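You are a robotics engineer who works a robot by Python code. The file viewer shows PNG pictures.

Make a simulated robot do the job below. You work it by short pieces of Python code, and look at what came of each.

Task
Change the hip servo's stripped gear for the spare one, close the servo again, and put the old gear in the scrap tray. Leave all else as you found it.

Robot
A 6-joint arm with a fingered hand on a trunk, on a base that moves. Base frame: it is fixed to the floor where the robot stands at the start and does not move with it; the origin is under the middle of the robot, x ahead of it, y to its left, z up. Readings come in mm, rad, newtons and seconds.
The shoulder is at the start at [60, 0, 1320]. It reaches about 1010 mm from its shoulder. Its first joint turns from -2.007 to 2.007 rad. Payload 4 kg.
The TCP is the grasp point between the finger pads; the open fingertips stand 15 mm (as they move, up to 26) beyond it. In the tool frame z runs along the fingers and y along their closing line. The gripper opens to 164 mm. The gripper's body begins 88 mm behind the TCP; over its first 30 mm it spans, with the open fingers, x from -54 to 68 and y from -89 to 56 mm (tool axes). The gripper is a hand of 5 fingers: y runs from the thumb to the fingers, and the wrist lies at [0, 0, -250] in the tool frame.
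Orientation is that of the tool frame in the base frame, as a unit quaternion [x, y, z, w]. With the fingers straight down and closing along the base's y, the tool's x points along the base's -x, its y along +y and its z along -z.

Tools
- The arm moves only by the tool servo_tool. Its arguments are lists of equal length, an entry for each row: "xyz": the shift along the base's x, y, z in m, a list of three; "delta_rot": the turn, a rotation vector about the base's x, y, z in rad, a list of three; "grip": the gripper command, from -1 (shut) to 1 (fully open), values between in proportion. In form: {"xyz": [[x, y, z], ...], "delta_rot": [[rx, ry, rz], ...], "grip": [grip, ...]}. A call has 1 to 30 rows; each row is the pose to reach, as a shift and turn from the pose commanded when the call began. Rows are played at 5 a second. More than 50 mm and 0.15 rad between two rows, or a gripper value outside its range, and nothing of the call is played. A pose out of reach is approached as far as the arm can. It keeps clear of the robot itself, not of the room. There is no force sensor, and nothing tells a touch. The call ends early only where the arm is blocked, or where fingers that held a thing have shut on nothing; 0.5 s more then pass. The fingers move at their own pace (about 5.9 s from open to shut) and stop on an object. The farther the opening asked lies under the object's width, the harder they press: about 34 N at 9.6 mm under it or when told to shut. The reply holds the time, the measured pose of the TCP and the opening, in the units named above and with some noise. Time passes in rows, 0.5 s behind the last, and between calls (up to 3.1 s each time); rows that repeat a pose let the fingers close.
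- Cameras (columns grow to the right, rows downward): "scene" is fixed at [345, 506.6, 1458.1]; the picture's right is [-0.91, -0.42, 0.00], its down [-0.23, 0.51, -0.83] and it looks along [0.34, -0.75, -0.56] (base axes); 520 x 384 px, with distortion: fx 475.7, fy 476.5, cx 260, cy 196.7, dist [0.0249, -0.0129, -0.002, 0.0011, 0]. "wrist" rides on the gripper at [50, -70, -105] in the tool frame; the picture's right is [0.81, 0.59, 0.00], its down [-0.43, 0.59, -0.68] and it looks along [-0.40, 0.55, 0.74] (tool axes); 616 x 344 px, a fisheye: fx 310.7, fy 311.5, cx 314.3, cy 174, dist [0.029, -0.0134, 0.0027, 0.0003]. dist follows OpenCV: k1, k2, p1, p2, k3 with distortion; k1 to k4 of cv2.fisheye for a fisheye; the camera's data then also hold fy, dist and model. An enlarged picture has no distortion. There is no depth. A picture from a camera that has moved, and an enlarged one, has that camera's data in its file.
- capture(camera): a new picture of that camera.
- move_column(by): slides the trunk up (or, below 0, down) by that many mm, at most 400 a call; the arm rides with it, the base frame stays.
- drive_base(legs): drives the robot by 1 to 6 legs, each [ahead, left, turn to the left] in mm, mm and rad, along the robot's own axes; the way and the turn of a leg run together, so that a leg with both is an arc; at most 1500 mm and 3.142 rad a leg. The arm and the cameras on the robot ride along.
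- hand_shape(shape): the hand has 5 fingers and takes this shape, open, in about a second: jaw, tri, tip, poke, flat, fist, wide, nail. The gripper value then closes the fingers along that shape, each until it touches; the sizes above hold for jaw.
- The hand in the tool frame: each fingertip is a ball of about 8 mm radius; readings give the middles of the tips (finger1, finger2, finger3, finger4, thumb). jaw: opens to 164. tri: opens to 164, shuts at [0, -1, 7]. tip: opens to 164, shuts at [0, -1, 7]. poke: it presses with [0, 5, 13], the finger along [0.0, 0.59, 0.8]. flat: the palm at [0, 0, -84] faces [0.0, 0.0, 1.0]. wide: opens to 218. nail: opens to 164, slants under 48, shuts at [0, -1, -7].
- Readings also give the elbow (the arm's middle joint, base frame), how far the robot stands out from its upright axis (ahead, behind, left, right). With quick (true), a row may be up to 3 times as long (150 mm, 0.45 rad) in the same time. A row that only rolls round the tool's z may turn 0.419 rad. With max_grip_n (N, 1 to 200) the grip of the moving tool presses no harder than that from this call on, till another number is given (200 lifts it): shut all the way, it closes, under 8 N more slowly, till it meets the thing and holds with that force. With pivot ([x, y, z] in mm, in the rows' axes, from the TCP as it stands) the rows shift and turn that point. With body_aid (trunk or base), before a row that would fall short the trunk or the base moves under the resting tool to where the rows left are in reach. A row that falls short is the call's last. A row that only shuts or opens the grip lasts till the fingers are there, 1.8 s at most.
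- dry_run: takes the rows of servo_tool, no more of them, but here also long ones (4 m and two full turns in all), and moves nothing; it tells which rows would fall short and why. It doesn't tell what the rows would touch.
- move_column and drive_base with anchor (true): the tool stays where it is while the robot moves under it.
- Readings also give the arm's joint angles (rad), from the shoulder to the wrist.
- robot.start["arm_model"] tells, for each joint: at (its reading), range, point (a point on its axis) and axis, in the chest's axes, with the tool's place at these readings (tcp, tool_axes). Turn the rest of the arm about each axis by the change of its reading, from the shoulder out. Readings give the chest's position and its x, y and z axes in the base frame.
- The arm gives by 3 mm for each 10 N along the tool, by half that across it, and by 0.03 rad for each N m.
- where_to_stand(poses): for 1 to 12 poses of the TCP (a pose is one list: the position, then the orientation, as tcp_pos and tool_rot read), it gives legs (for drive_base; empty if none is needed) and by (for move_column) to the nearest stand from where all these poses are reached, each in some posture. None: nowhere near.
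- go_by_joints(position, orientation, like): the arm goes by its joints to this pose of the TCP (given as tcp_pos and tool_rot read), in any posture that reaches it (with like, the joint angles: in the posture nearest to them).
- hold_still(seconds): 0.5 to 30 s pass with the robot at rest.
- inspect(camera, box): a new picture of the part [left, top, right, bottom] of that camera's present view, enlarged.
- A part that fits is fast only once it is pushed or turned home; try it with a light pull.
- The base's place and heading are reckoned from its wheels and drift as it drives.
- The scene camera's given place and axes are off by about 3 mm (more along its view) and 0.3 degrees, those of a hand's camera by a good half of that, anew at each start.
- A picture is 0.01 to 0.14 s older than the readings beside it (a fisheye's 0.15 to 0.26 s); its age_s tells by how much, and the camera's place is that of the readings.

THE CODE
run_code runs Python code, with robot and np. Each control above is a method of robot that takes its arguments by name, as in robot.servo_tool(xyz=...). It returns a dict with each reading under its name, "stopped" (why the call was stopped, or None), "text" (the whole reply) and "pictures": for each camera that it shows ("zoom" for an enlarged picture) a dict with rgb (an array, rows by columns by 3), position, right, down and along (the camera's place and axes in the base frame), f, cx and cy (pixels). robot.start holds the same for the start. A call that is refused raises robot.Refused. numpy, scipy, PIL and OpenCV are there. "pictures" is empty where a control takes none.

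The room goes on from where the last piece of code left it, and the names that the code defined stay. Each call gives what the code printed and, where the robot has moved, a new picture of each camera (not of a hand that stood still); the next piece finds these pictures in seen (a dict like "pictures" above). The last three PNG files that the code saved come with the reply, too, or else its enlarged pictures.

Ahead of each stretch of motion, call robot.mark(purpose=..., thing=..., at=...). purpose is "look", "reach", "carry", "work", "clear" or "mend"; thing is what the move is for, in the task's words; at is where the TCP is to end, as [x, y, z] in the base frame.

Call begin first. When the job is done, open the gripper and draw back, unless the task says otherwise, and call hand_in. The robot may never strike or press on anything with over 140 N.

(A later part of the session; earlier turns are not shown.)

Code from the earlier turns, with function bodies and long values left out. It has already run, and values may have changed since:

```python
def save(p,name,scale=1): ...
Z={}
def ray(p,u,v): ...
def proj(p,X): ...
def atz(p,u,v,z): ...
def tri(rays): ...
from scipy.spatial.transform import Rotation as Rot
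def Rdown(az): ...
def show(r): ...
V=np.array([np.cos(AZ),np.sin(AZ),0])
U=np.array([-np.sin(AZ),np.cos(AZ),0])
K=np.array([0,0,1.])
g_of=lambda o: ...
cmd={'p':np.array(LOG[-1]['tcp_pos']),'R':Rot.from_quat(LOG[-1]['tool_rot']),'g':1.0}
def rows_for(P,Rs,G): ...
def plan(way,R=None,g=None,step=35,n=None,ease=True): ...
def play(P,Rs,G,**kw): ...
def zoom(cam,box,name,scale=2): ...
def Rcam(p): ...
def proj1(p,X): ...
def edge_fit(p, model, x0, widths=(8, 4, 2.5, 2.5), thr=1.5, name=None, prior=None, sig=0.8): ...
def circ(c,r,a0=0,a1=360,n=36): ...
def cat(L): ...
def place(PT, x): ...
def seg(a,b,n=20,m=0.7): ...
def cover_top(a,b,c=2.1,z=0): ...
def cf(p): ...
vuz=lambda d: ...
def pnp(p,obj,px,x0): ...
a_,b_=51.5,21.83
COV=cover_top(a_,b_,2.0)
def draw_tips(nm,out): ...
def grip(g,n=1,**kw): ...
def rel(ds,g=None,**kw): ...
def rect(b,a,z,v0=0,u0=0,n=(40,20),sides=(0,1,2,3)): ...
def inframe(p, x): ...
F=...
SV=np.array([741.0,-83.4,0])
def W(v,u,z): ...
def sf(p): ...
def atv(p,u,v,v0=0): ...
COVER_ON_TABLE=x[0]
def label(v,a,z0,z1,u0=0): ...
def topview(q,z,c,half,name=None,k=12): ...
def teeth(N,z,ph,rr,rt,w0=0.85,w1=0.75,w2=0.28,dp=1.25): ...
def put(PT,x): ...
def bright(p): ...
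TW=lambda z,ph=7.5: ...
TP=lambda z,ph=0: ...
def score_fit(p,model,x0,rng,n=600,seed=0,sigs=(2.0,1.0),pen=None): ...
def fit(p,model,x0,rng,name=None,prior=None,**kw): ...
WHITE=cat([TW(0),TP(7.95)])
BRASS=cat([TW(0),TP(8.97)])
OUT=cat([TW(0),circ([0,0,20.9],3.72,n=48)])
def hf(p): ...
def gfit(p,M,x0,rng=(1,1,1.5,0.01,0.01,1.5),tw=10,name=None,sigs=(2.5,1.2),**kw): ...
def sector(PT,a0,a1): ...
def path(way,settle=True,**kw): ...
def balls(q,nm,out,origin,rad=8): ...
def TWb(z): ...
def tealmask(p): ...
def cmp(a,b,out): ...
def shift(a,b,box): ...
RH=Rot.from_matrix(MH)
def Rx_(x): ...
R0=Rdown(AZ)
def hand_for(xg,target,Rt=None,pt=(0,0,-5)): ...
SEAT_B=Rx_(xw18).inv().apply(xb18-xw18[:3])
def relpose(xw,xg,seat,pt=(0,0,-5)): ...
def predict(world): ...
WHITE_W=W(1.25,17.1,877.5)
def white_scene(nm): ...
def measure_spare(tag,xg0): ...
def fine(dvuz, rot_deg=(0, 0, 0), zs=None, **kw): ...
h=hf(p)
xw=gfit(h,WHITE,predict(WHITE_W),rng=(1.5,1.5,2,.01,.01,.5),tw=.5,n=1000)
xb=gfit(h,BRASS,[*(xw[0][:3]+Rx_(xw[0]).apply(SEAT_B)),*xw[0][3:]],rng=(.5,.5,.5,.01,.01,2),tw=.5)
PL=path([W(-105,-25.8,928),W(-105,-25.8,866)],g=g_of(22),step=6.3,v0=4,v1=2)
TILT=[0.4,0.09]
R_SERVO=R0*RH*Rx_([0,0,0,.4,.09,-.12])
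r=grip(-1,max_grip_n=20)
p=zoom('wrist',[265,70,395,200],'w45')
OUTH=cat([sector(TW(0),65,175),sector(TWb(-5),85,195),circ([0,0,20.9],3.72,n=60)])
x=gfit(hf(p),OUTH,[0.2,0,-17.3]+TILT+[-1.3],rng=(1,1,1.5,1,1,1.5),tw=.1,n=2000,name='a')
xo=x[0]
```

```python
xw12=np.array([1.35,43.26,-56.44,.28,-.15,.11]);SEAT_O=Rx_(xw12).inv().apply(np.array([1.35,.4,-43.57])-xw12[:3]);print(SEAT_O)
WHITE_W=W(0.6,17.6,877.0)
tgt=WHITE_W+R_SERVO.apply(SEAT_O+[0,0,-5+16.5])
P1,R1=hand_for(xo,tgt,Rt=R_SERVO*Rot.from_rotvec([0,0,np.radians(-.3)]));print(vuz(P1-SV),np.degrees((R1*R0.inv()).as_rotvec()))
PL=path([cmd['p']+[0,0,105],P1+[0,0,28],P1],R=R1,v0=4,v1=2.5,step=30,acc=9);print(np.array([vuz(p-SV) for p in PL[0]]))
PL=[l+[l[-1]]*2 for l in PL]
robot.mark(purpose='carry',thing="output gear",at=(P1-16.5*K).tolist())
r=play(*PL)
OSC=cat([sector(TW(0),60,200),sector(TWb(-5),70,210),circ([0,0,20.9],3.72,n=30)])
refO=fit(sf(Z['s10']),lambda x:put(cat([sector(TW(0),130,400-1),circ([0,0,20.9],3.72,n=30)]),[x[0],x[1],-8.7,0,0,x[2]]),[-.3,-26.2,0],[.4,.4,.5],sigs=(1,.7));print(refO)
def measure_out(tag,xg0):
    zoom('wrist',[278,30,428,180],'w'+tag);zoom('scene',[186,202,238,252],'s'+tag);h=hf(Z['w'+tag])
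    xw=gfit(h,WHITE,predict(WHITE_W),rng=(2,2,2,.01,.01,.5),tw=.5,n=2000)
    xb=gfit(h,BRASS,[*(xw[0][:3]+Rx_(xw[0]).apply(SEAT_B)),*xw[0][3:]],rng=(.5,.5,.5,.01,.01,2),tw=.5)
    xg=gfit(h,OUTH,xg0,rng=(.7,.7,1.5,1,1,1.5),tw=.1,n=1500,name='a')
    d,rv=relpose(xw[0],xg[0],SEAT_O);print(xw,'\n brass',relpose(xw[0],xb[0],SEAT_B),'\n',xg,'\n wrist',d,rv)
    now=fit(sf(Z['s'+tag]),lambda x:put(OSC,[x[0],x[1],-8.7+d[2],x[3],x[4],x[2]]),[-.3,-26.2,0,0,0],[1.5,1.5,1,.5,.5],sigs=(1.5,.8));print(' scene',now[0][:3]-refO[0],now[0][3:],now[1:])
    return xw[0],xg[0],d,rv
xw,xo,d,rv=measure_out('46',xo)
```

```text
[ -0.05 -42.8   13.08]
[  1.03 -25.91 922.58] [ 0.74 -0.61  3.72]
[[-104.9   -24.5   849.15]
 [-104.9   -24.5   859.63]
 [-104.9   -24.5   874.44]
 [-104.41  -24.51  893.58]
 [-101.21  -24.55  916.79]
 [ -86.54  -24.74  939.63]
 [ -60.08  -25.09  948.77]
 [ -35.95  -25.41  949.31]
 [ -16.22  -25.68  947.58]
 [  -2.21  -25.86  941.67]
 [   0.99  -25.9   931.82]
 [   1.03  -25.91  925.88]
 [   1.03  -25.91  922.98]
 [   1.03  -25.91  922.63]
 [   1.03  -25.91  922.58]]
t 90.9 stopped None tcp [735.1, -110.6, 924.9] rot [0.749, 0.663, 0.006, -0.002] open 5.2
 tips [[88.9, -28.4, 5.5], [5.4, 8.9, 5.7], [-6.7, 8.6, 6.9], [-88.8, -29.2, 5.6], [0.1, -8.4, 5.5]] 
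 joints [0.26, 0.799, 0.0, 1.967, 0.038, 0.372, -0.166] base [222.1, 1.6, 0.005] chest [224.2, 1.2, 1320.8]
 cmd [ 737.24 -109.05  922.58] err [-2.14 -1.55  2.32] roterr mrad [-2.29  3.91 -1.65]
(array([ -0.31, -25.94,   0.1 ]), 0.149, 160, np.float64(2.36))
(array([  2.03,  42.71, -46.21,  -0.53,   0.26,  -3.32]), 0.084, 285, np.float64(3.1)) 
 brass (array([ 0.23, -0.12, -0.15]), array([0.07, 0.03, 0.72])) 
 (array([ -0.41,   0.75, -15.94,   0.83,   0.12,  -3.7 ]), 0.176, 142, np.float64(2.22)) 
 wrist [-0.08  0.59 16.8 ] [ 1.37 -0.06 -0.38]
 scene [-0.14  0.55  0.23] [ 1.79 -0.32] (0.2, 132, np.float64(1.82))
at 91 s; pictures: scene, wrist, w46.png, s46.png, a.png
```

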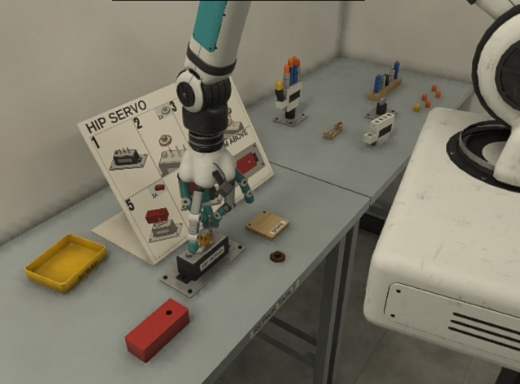

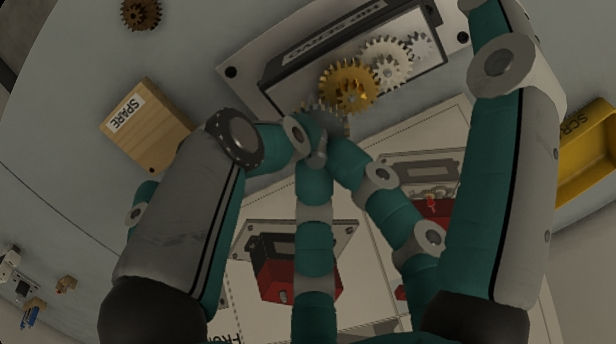

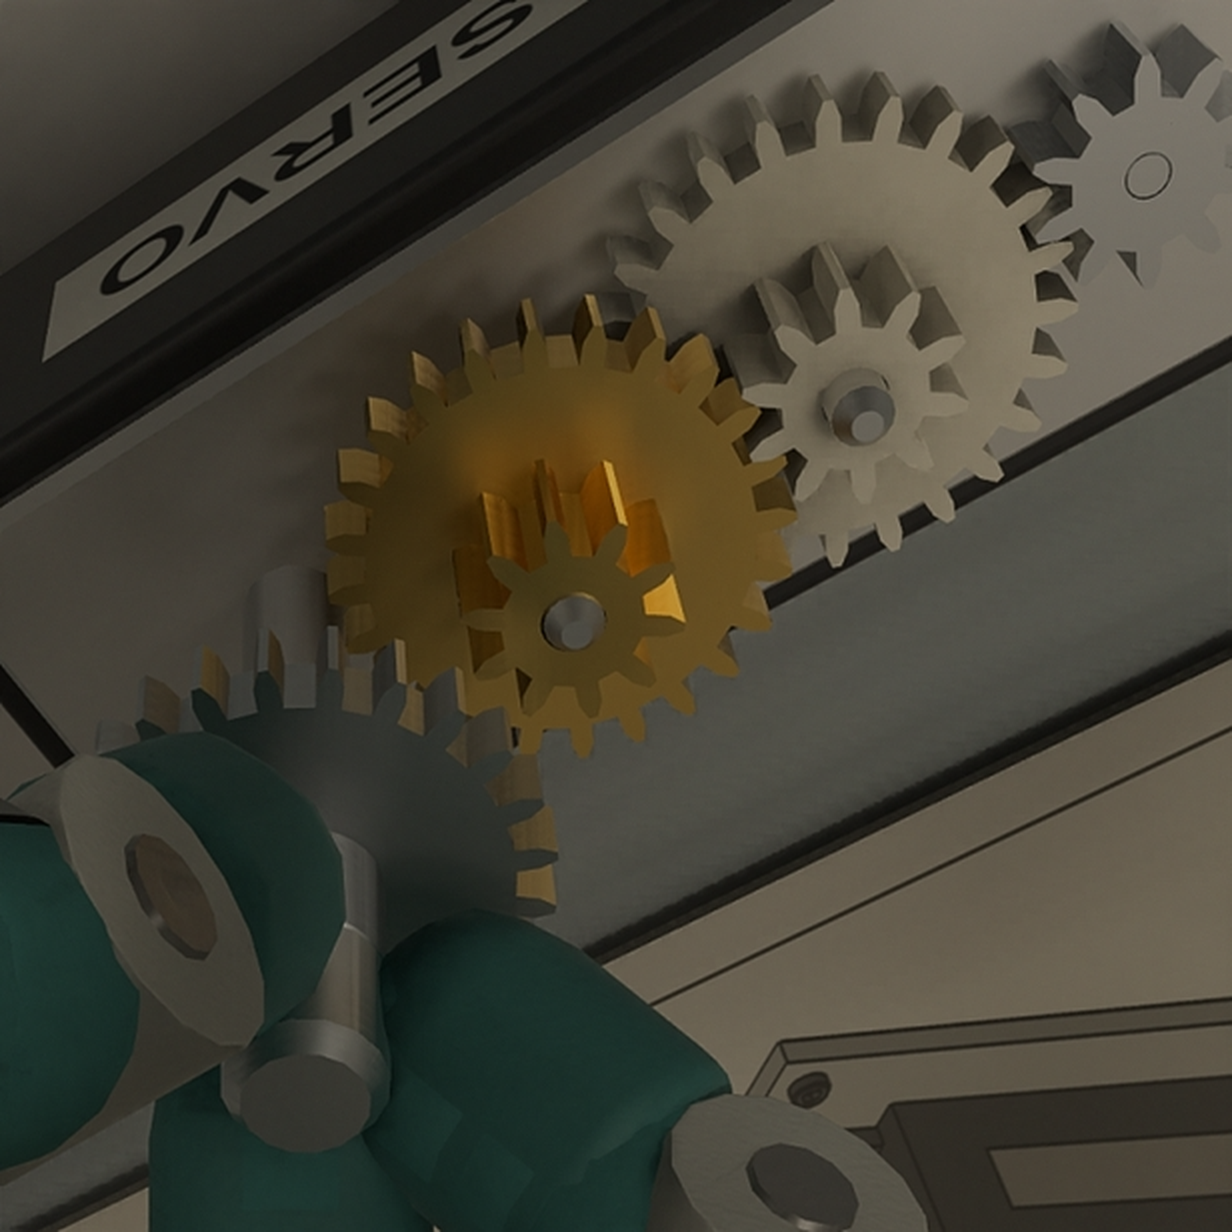

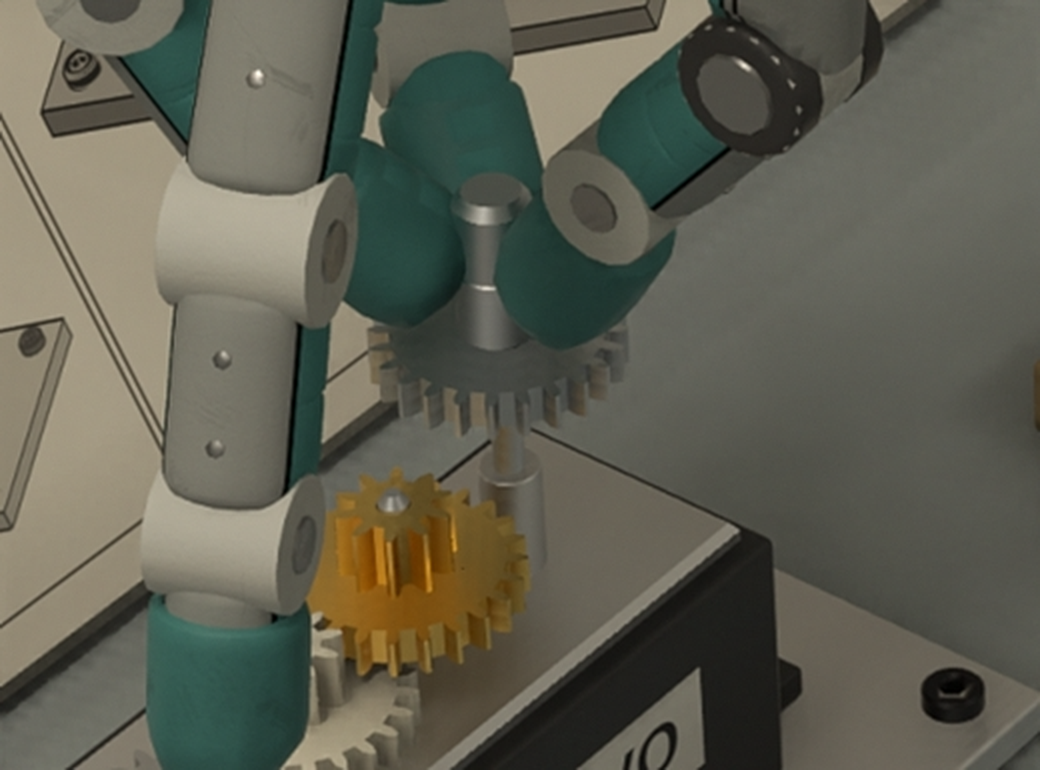

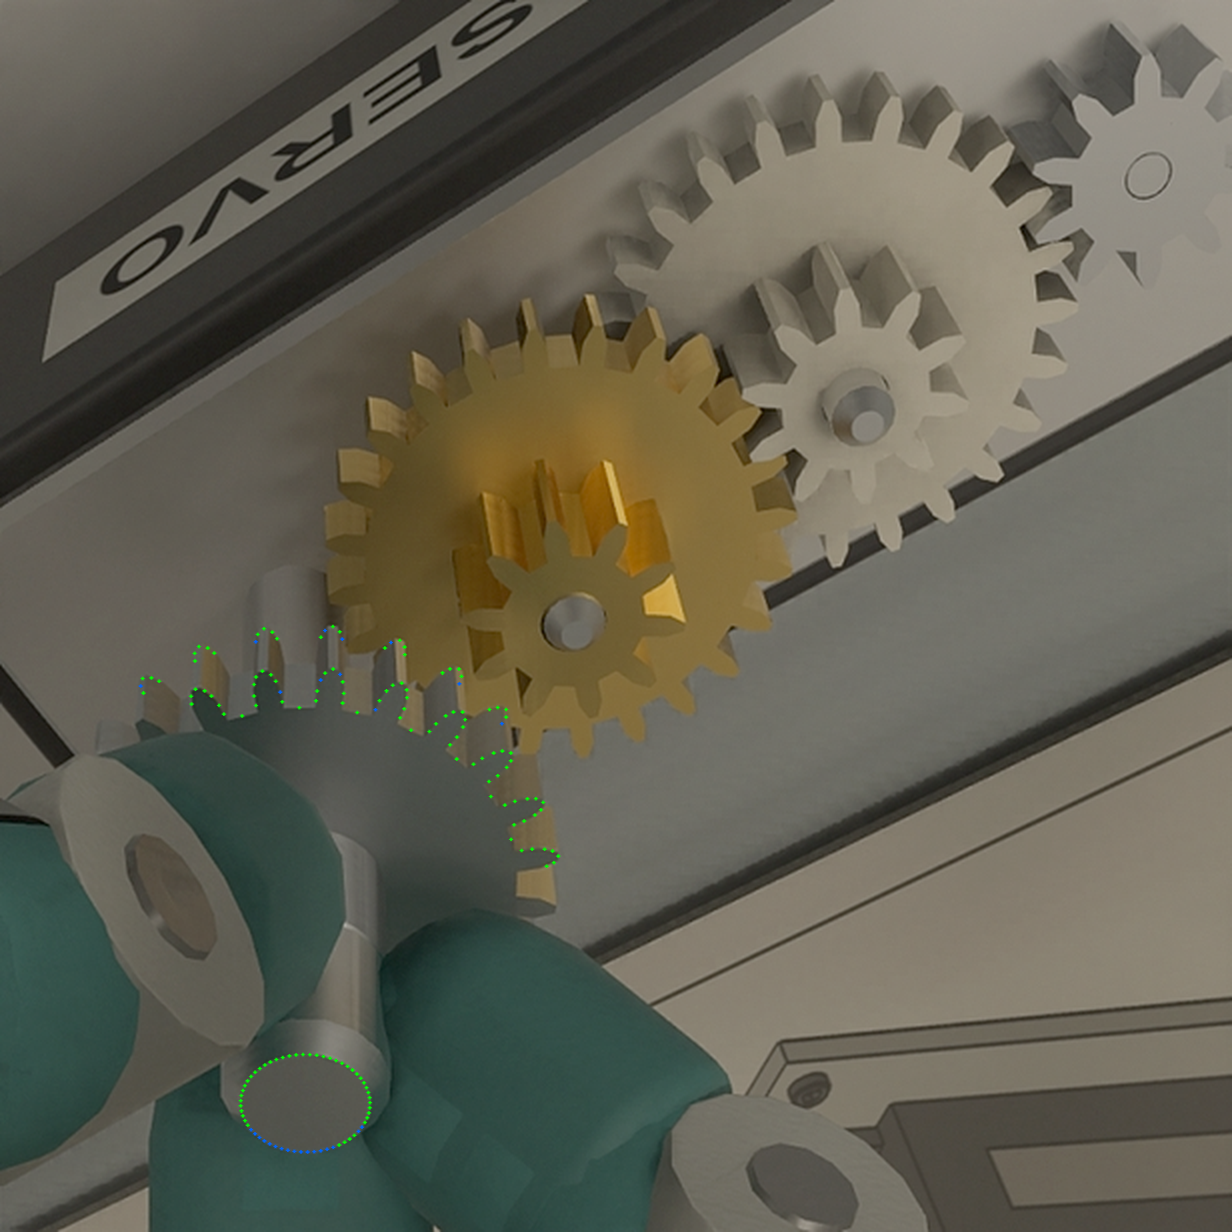

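```python
r=fine((0.1,-0.05),(-1.45,0.1,0),zs=[-1,-2,-3,-4,-5,-6,-7,-8,-8.7,-8.8])
xw,xo,d,rv=measure_out('47',xo)
```

```text
t 93.2 stopped None tcp [737.5, -109.9, 915.1] rot [0.747, 0.665, -0.005, 0.004] open 5.2
 tips [[88.9, -28.4, 5.5], [5.4, 8.9, 5.7], [-6.7, 8.6, 6.9], [-88.8, -29.2, 5.6], [0.1, -8.4, 5.5]] 
 joints [0.244, 0.824, 0.0, 1.955, -0.038, 0.36, -0.086] base [222.1, 1.6, 0.005] chest [224.2, 1.2, 1320.7]
 cmd [ 737.33 -109.12  913.78] err [ 0.17 -0.78  1.32] roterr mrad [-1.32  6.05  3.86]
(array([  2.29,  43.59, -36.61,   1.04,   0.08,  -3.74]), 0.1, 286, np.float64(3.18)) 
 brass (array([ 0.27, -0.13, -0.19]), array([ 0.05, -0.05,  0.73])) 
 (array([ -0.42,   0.7 , -15.94,   0.62,   0.12,  -3.64]), 0.187, 139, np.float64(2.24)) 
 wrist [0.09 0.16 8.36] [-0.42  0.02  0.1 ]
 scene [-0.61  0.65 -0.39] [-0.65  0.08] (0.22, 136, np.float64(1.9))
at 93 s; pictures: scene, wrist, w47.png, s47.png, a.png
```

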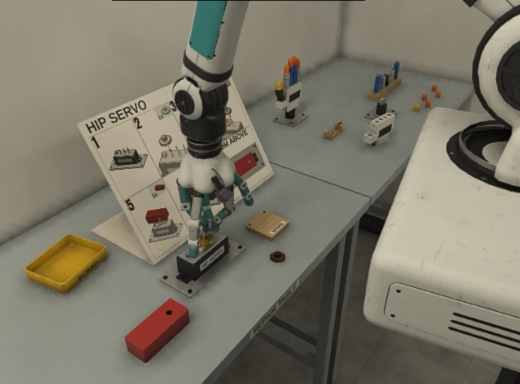

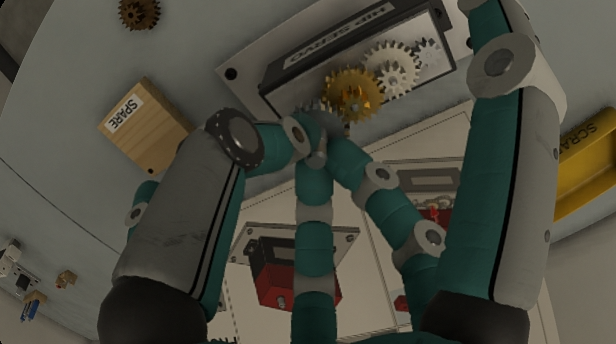

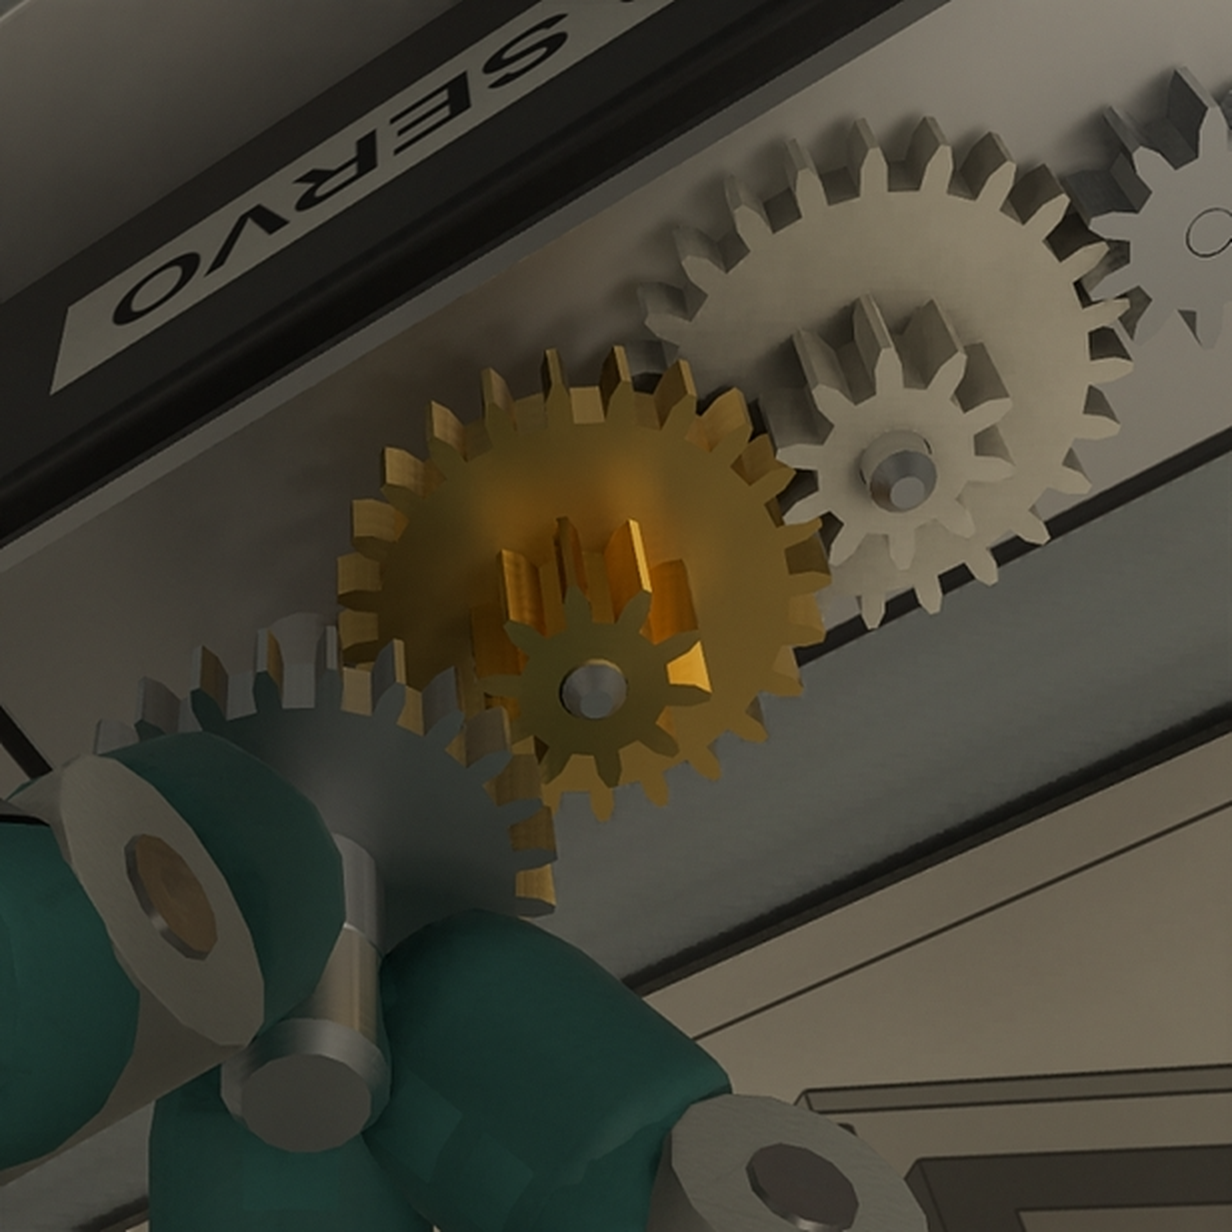

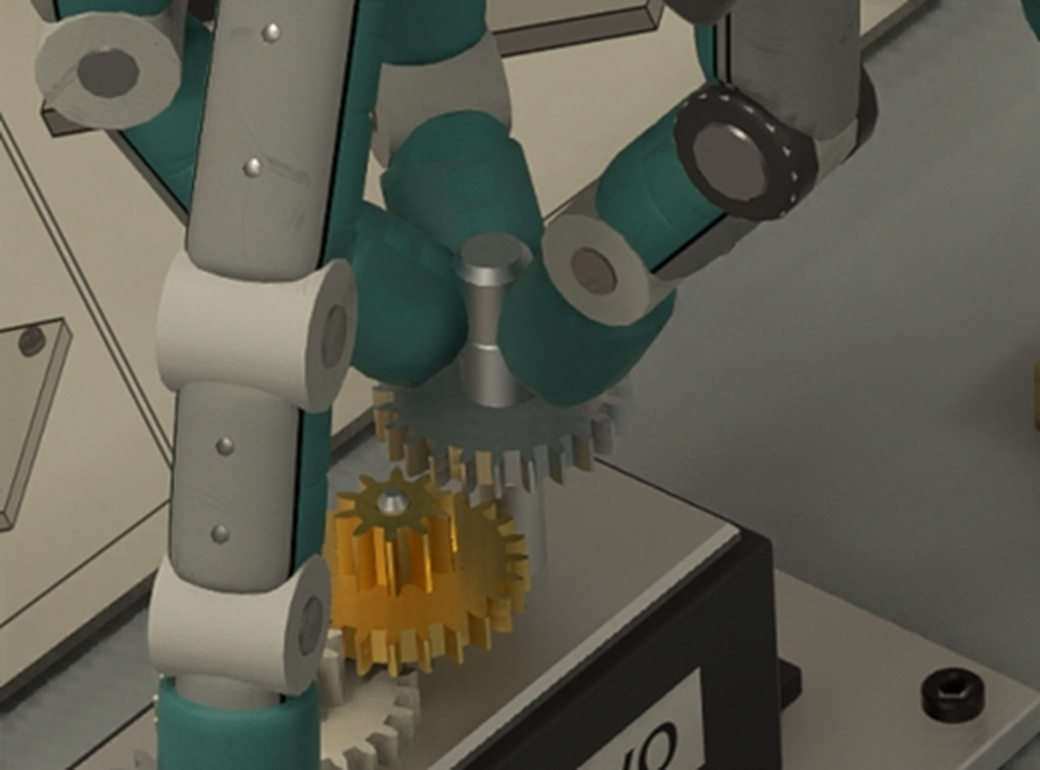

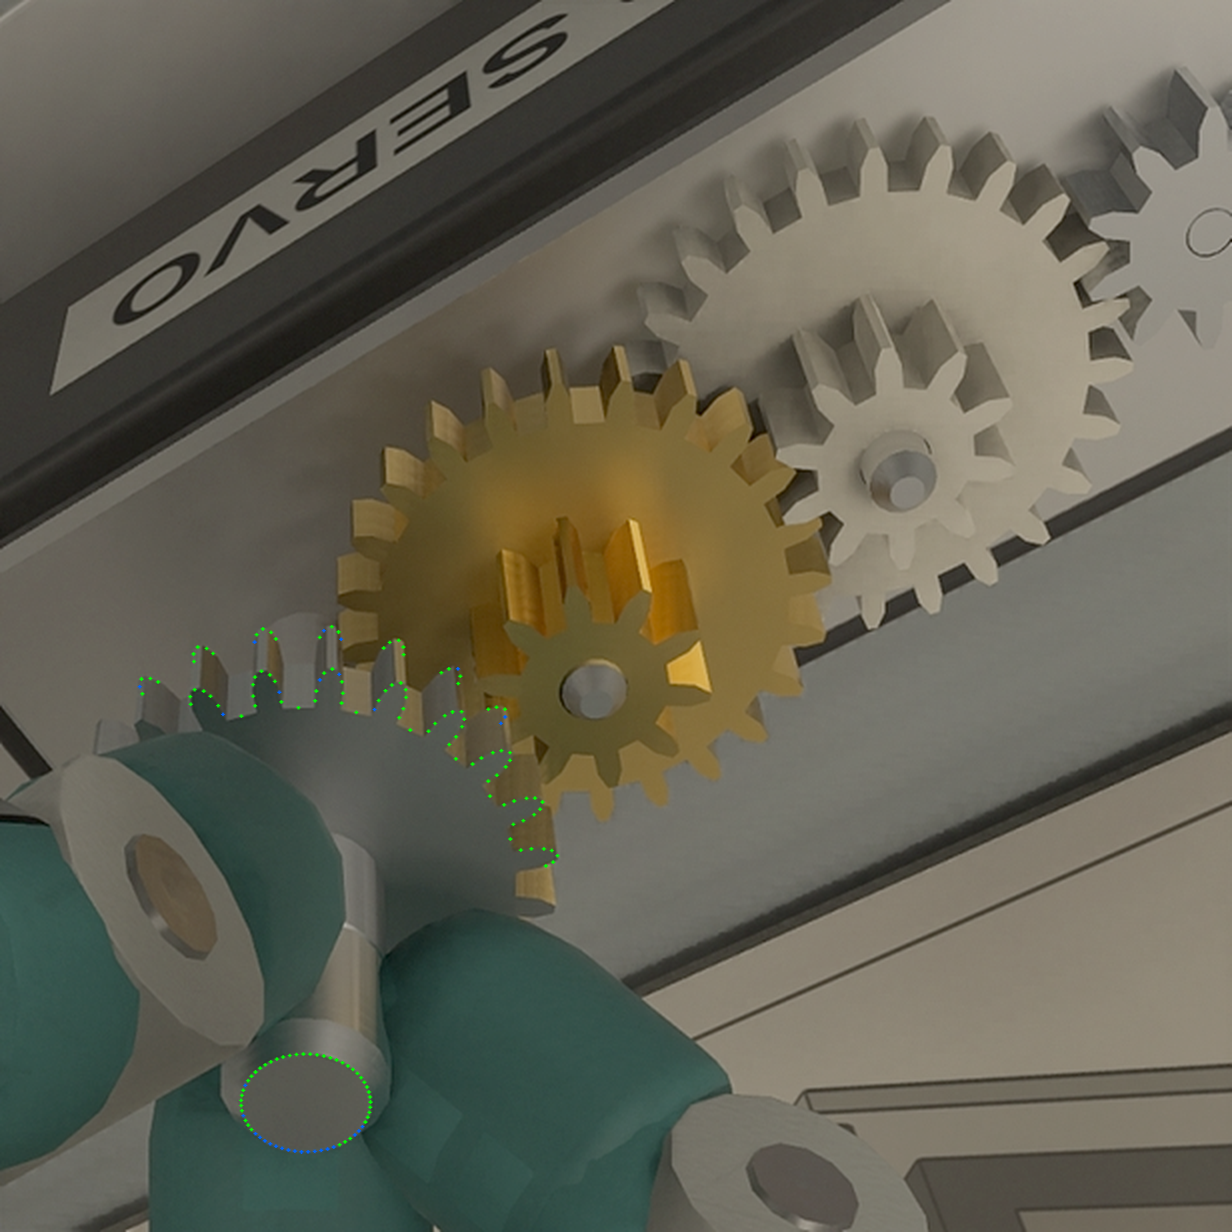

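```python
robot.mark(purpose='work',thing="output gear",at=(cmd['p']-11.3*K).tolist())
r=fine((0,-0.15),(0.3,0,-0.8),zs=[-0.3,-1,-2,-3.3,-4.8,-6.3,-7.8,-9.2,-10.5,-11.25,-11.3])
xw,xo,d,rv=measure_out('48',xo)
```

```text
t 95.5 stopped None tcp [735.1, -109.7, 907.9] rot [0.752, 0.659, -0.002, 0.005] open 5.2
 tips [[88.9, -28.4, 5.5], [5.4, 8.9, 5.7], [-5.9, 8.0, 6.1], [-88.8, -29.2, 5.6], [0.1, -8.4, 5.5]] 
 joints [0.246, 0.845, 0.0, 1.95, -0.03, 0.339, -0.079] base [222.0, 1.5, 0.005] chest [223.4, 2.0, 1319.5]
 cmd [ 737.31 -109.27  902.48] err [-2.21 -0.43  5.42] roterr mrad [-3.95  1.13  2.25]
(array([  1.69,  43.61, -27.6 ,   0.89,   0.48,  -2.72]), 0.094, 294, np.float64(3.1)) 
 brass (array([ 0.23, -0.12, -0.12]), array([ 0.07, -0.03,  0.75])) 
 (array([ -0.47,   0.7 , -15.14,   0.54,   0.15,  -3.43]), 0.174, 132, np.float64(2.23)) 
 wrist [-0.15 -0.01  0.02] [-0.33 -0.35 -0.71]
 scene [ 0.03 -0.   -0.11] [-0.02 -1.06] (0.241, 119, np.float64(1.8))
at 96 s; pictures: scene, wrist, w48.png, s48.png, a.png
```

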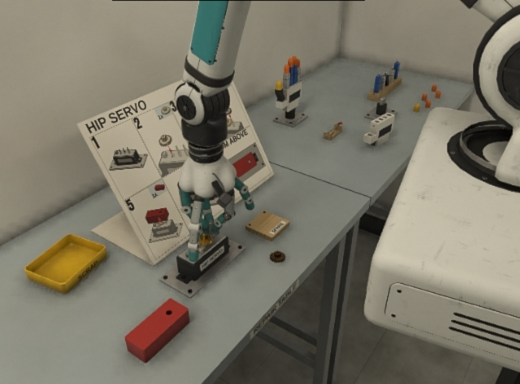

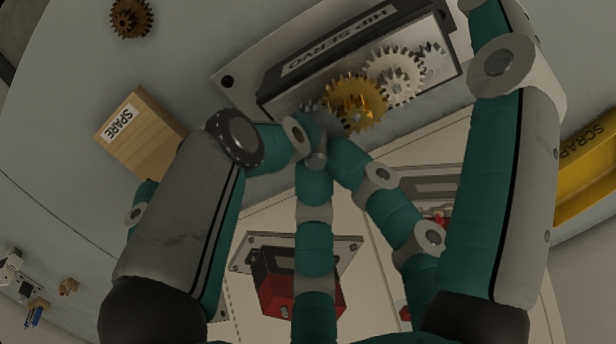

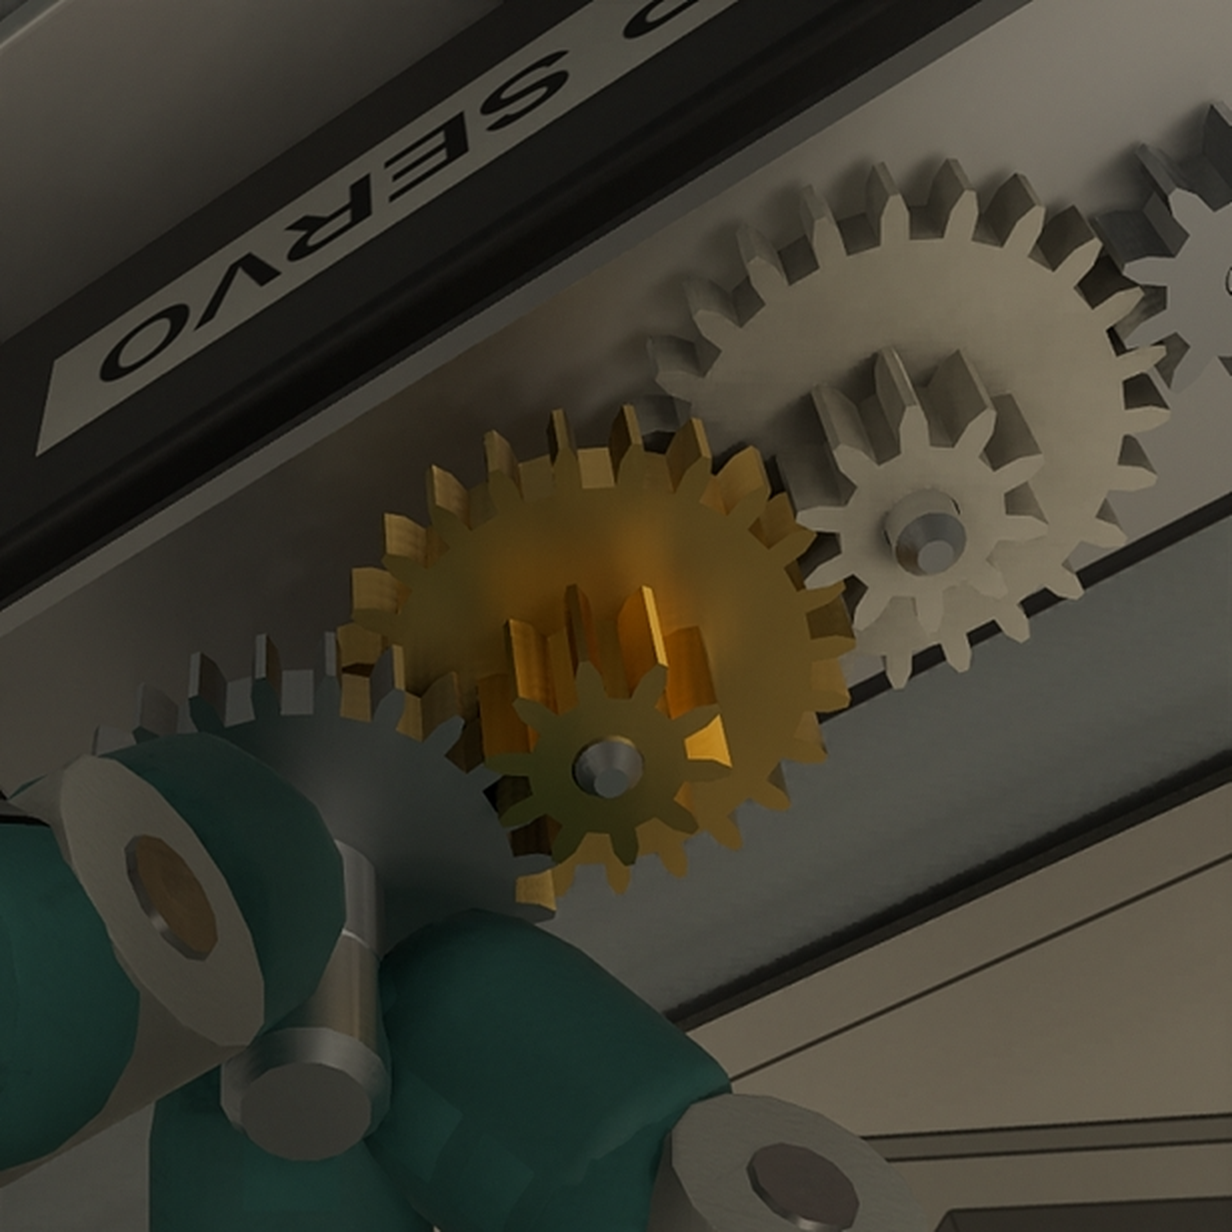

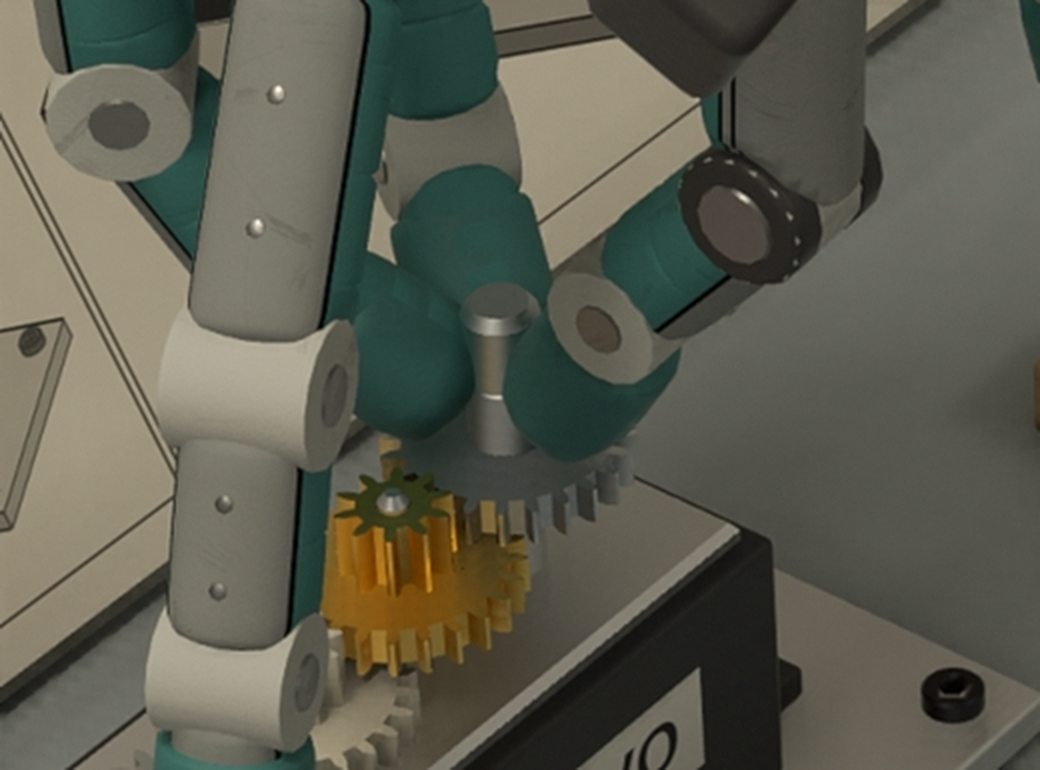

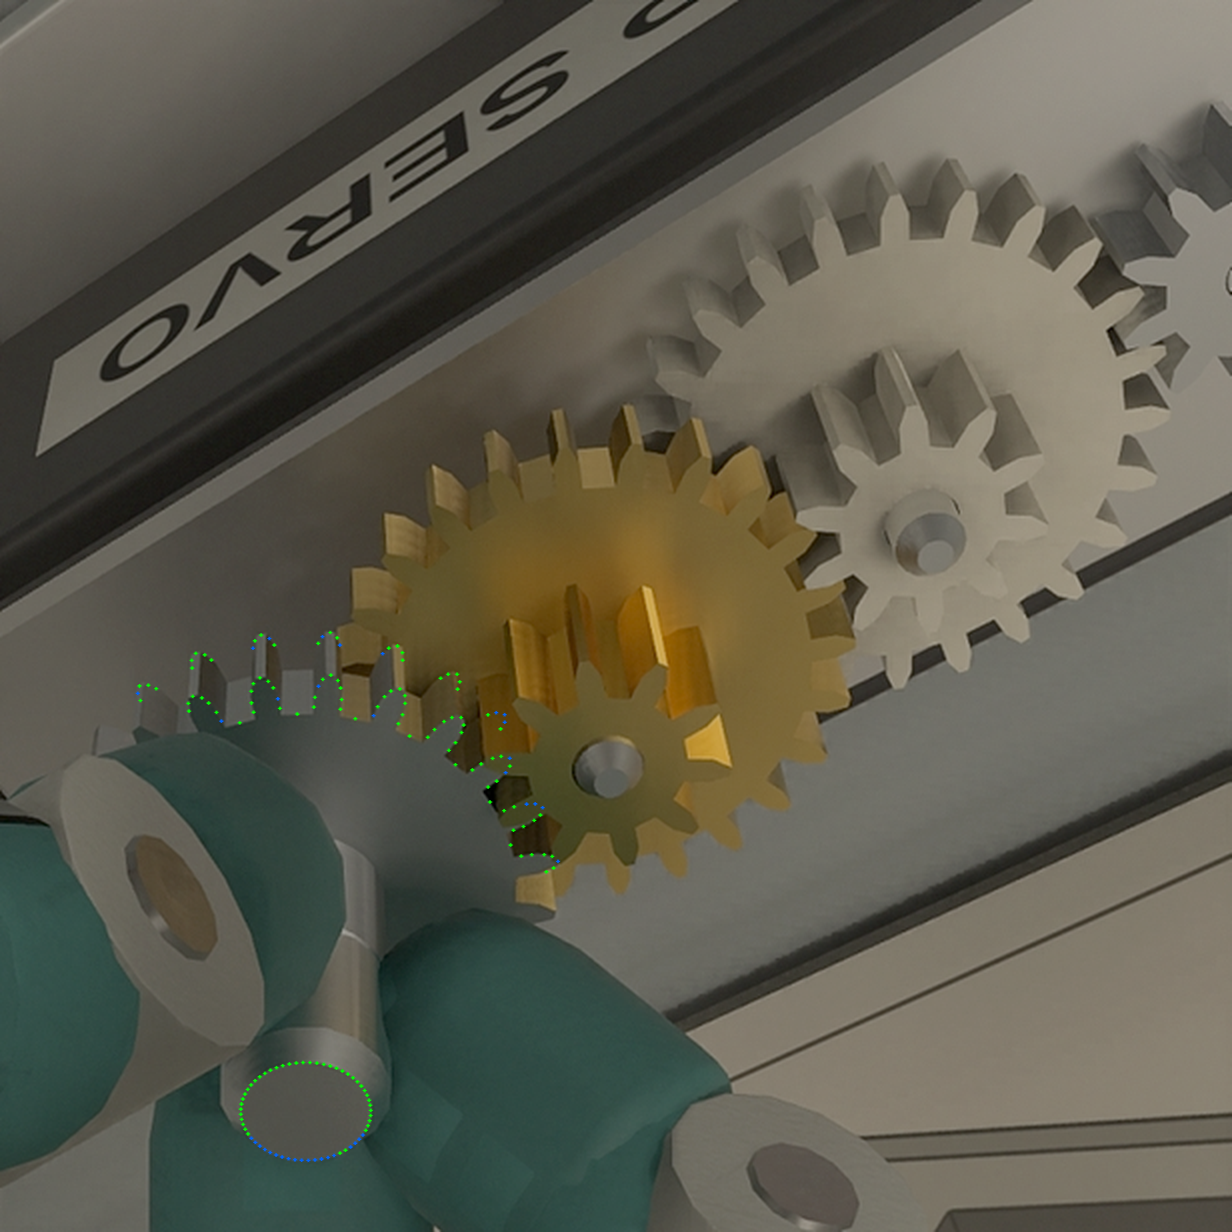

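```python
robot.mark(purpose='clear',thing="output gear",at=(cmd['p']+[0,0,40]).tolist())
r=rel([[0,0,0.6],[0,0,1.2],[0,0,1.8],[0,0,2.4],[0,0,3]],g=g_of(66))
cc=vuz(COVER_ON_TABLE[:3]-SV);print(cc)
robot.mark(purpose='reach',thing="hip servo's cover",at=W(cc[0]+2.8,cc[1],844).tolist())
PL=path([cmd['p']+[0,0,52],W(cc[0]+2.8,cc[1],950),W(cc[0]+2.8,cc[1],880)],R=R0,v0=6,v1=3,step=40);print(np.array([vuz(p-SV) for p in PL[0]]))
r=play(*PL)
p=zoom('wrist',[180,0,470,240],'w49')
x=gfit(hf(p),COV,[-2.8,0,-26.5]+TILT+[-.2],rng=(2.5,2.5,2.5,.01,.01,.5),tw=.5,n=2500);print(x)
p=zoom('scene',[172,214,240,266],'s49')
```

```text
t 98.4 stopped None tcp [734.9, -109.6, 907.7] rot [0.752, 0.659, -0.003, 0.006] open 66.6
 tips [[111.4, -35.5, -8.7], [24.0, 33.2, 6.2], [-23.8, 33.3, 7.4], [-109.3, -35.0, -6.8], [-0.4, -40.8, 6.8]] 
 joints [0.246, 0.843, 0.0, 1.951, -0.03, 0.339, -0.079] base [222.1, 1.6, 0.005] chest [224.0, 1.6, 1318.8]
 cmd [ 737.31 -109.27  905.48] err [-2.41 -0.33  2.22] roterr mrad [-6.78  1.32  2.24]
[-53.28 175.66 853.93]
[[  1.13 -26.11 913.78]
 [  0.99 -25.58 927.31]
 [ -1.14 -17.23 943.25]
 [ -6.71   4.55 951.11]
 [-13.94  32.79 953.86]
 [-22.5   66.25 954.02]
 [-31.72 102.3  951.98]
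 [-39.96 134.51 946.96]
 [-46.53 160.21 937.23]
 [-49.93 173.51 919.3 ]
 [-50.48 175.66 901.6 ]
 [-50.48 175.66 890.21]
 [-50.48 175.66 883.71]
 [-50.48 175.66 880.4 ]
 [-50.48 175.66 880.05]
 [-50.48 175.66 880.  ]]
t 101.9 stopped None tcp [722.5, 97.9, 881.6] rot [0.766, 0.642, -0.003, 0.002] open 66.6
 tips [[111.4, -35.5, -8.7], [24.0, 33.2, 6.2], [-23.8, 33.3, 7.4], [-109.3, -35.0, -6.8], [-0.4, -40.8, 6.8]] 
 joints [-0.209, 0.894, 0.0, 1.967, -0.017, 0.281, 0.412] base [222.1, 1.6, 0.005] chest [225.1, 3.1, 1318.9]
 cmd [723.69  98.55 880.  ] err [-1.19 -0.65  1.6 ] roterr mrad [-6.91  2.06  9.32]
(array([ -3.26,   0.68, -26.62,   0.52,   0.15,  -0.25]), 0.035, 155, np.float64(3.29))
at 102 s; pictures: scene, wrist, w49.png, s49.png
```

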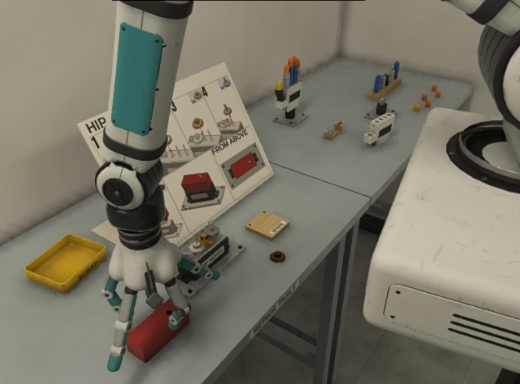

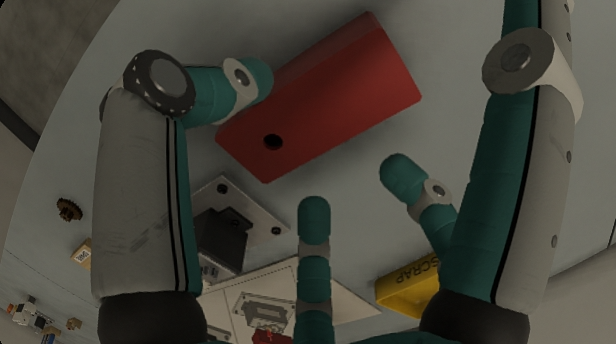

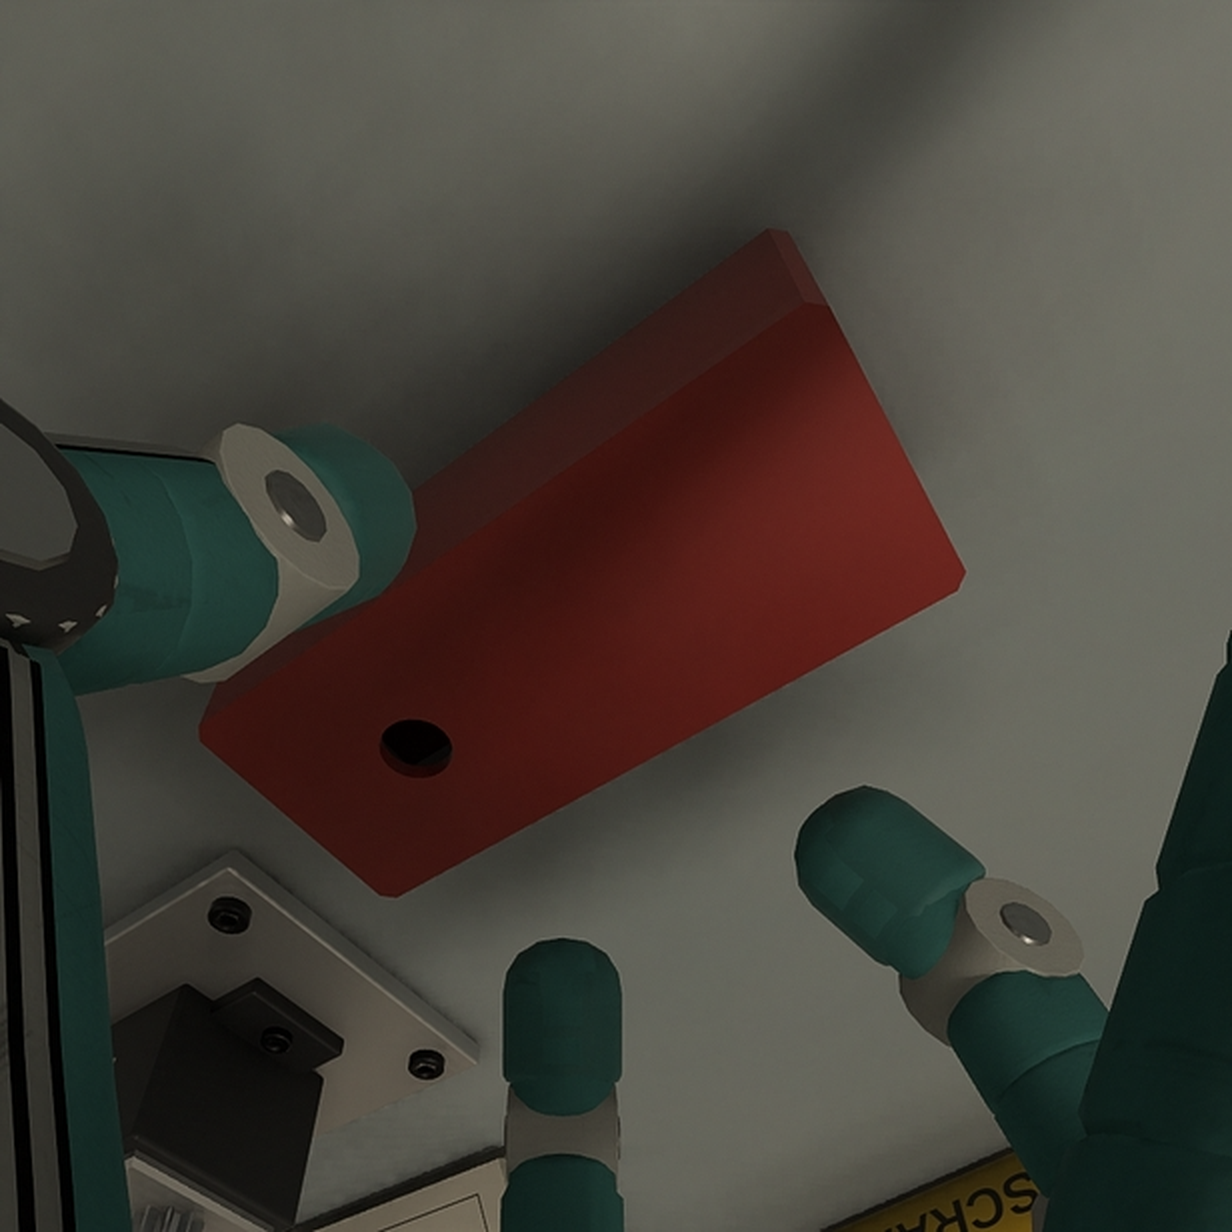

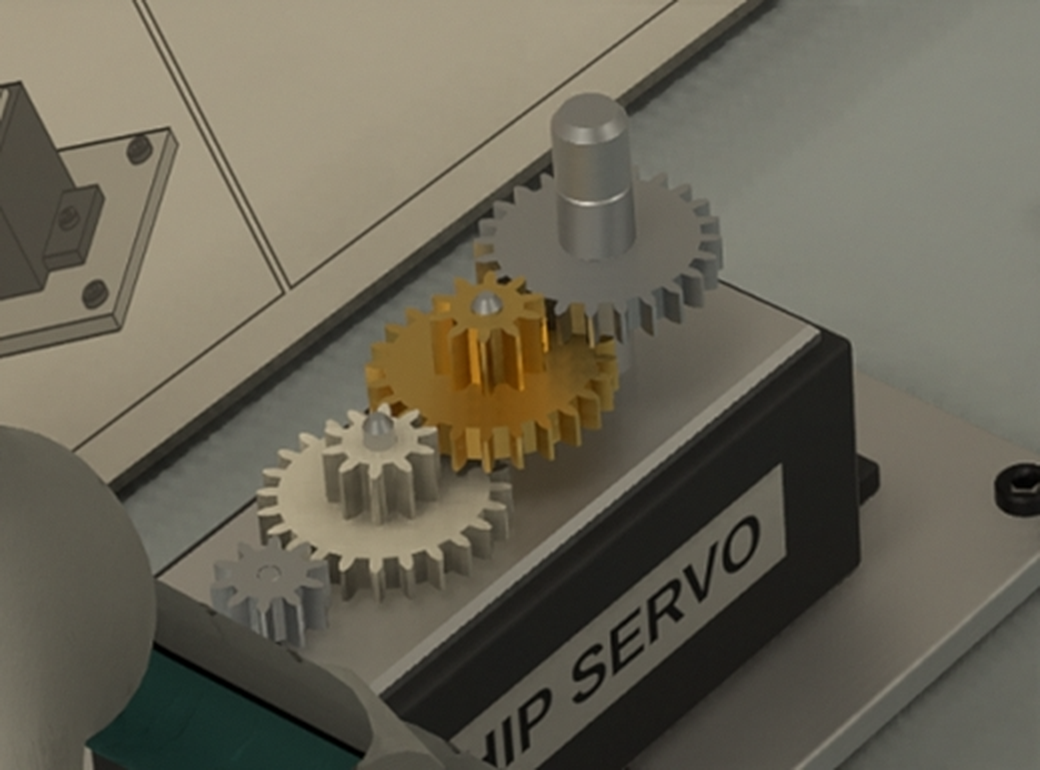

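```python
print('out',fit(sf(Z['s49']),lambda x:put(cat([sector(TW(0),130,399),circ([0,0,20.9],3.72,n=30)]),[x[0],x[1],-8.7,x[3],x[4],x[2]]),[-.3,-26,0,0,0],[.4,.4,1,.3,.3],sigs=(1,.7)),refO[0])
r=play(*path([cmd['p']-0.3*V+0.1*U-35.1*K],v0=8,v1=3,settle=False))
r=grip(-1,max_grip_n=25)
p=zoom('wrist',[180,0,470,240],'w50')
COVH=cat([COV,seg((-b_,12,-32.14),(-b_,49,-32.14),25),seg((-b_,49.5,-32.14),(-b_+2,51.5,-32.14),3,.5),seg((-b_+2,51.5,-31),(-b_+2,51.5,-1),15),circ([0,-26.05,0],5.2,90,270,n=12)])
for nm in ('w6','w7','w50'): print(nm,gfit(hf(Z[nm]),COVH,[-2.5,.6,8.5]+TILT+[0],rng=(1.5,1,1,.3,.3,.5),tw=.1,n=1500))
xc=gfit(hf(p),COVH,[-2.5,.6,8.5]+TILT+[0],rng=(1.5,1,1,.3,.3,.5),tw=.1,n=1500,name='a')[0]
print('bolt far+',tri([ray(F['s0'],232,550),ray(F['w4'],1082,344),ray(F['w6'],1090,436)]))
print('tab bolt',tri([ray(F['s0'],372,548),ray(F['w4'],883,231),ray(F['w6'],907,341)]))
print('tab corner far',tri([ray(F['s0'],315,553),ray(F['w4'],969,283),ray(F['w6'],986,385)]))
```

```text
out (array([ -0.66, -25.88,  -0.63,   0.23,  -0.05]), 0.159, 174, np.float64(2.45)) [ -0.31 -25.94   0.1 ]
t 103.2 stopped None tcp [721.9, 98.2, 846.0] rot [0.766, 0.642, -0.003, 0.002] open 66.6
 tips [[111.4, -35.5, -8.7], [24.0, 33.2, 6.2], [-23.8, 33.3, 7.4], [-109.3, -35.0, -6.8], [-0.4, -40.8, 6.8]] 
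 joints [-0.208, 0.988, 0.0, 1.918, -0.021, 0.237, 0.414] base [222.1, 1.6, 0.005] chest [225.2, 3.1, 1319.0]
 cmd [723.42  98.7  844.9 ] err [-1.52 -0.5   1.1 ] roterr mrad [-6.91  2.06  9.32]
t 104.9 stopped None tcp [721.2, 96.9, 845.9] rot [0.766, 0.642, -0.003, 0.002] open 46.0
 tips [[104.2, -33.8, -4.2], [16.6, 25.8, 6.9], [-16.7, 24.9, 6.2], [-103.1, -32.8, -2.8], [-0.5, -28.2, 6.1]] 
 joints [-0.208, 0.988, 0.0, 1.92, -0.023, 0.236, 0.415] base [222.1, 1.6, 0.005] chest [225.2, 3.1, 1319.0]
 cmd [723.42  98.7  844.9 ] err [-2.22 -1.8   1.  ] roterr mrad [-6.91  2.06  9.32]
w6 (array([-1.85,  0.65,  8.43,  0.24, -0.11,  0.  ]), 0.099, 193, np.float64(3.42))
w7 (array([-2.12,  0.57,  8.48,  0.7 , -0.17,  0.  ]), 0.097, 185, np.float64(3.34))
w50 (array([-2.6 ,  1.77, 10.15,  1.25,  0.17, -0.39]), 0.099, 192, np.float64(3.01))
bolt far+ (array([ 30.88,  75.29, -68.49]), [np.float64(0.2756561655924391), np.float64(0.12046181475284778), np.float64(0.16165720680447393)])
tab bolt (array([  0.03,  58.45, -63.72]), [np.float64(0.09053077975406908), np.float64(0.04250573612450702), np.float64(0.1326084574795338)])
tab corner far (array([ 13.52,  65.26, -67.26]), [np.float64(0.43272098465169473), np.float64(0.23880657792268736), np.float64(0.20019693839002808)])
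at 105 s; pictures: scene, wrist, w50.png, a.png
```

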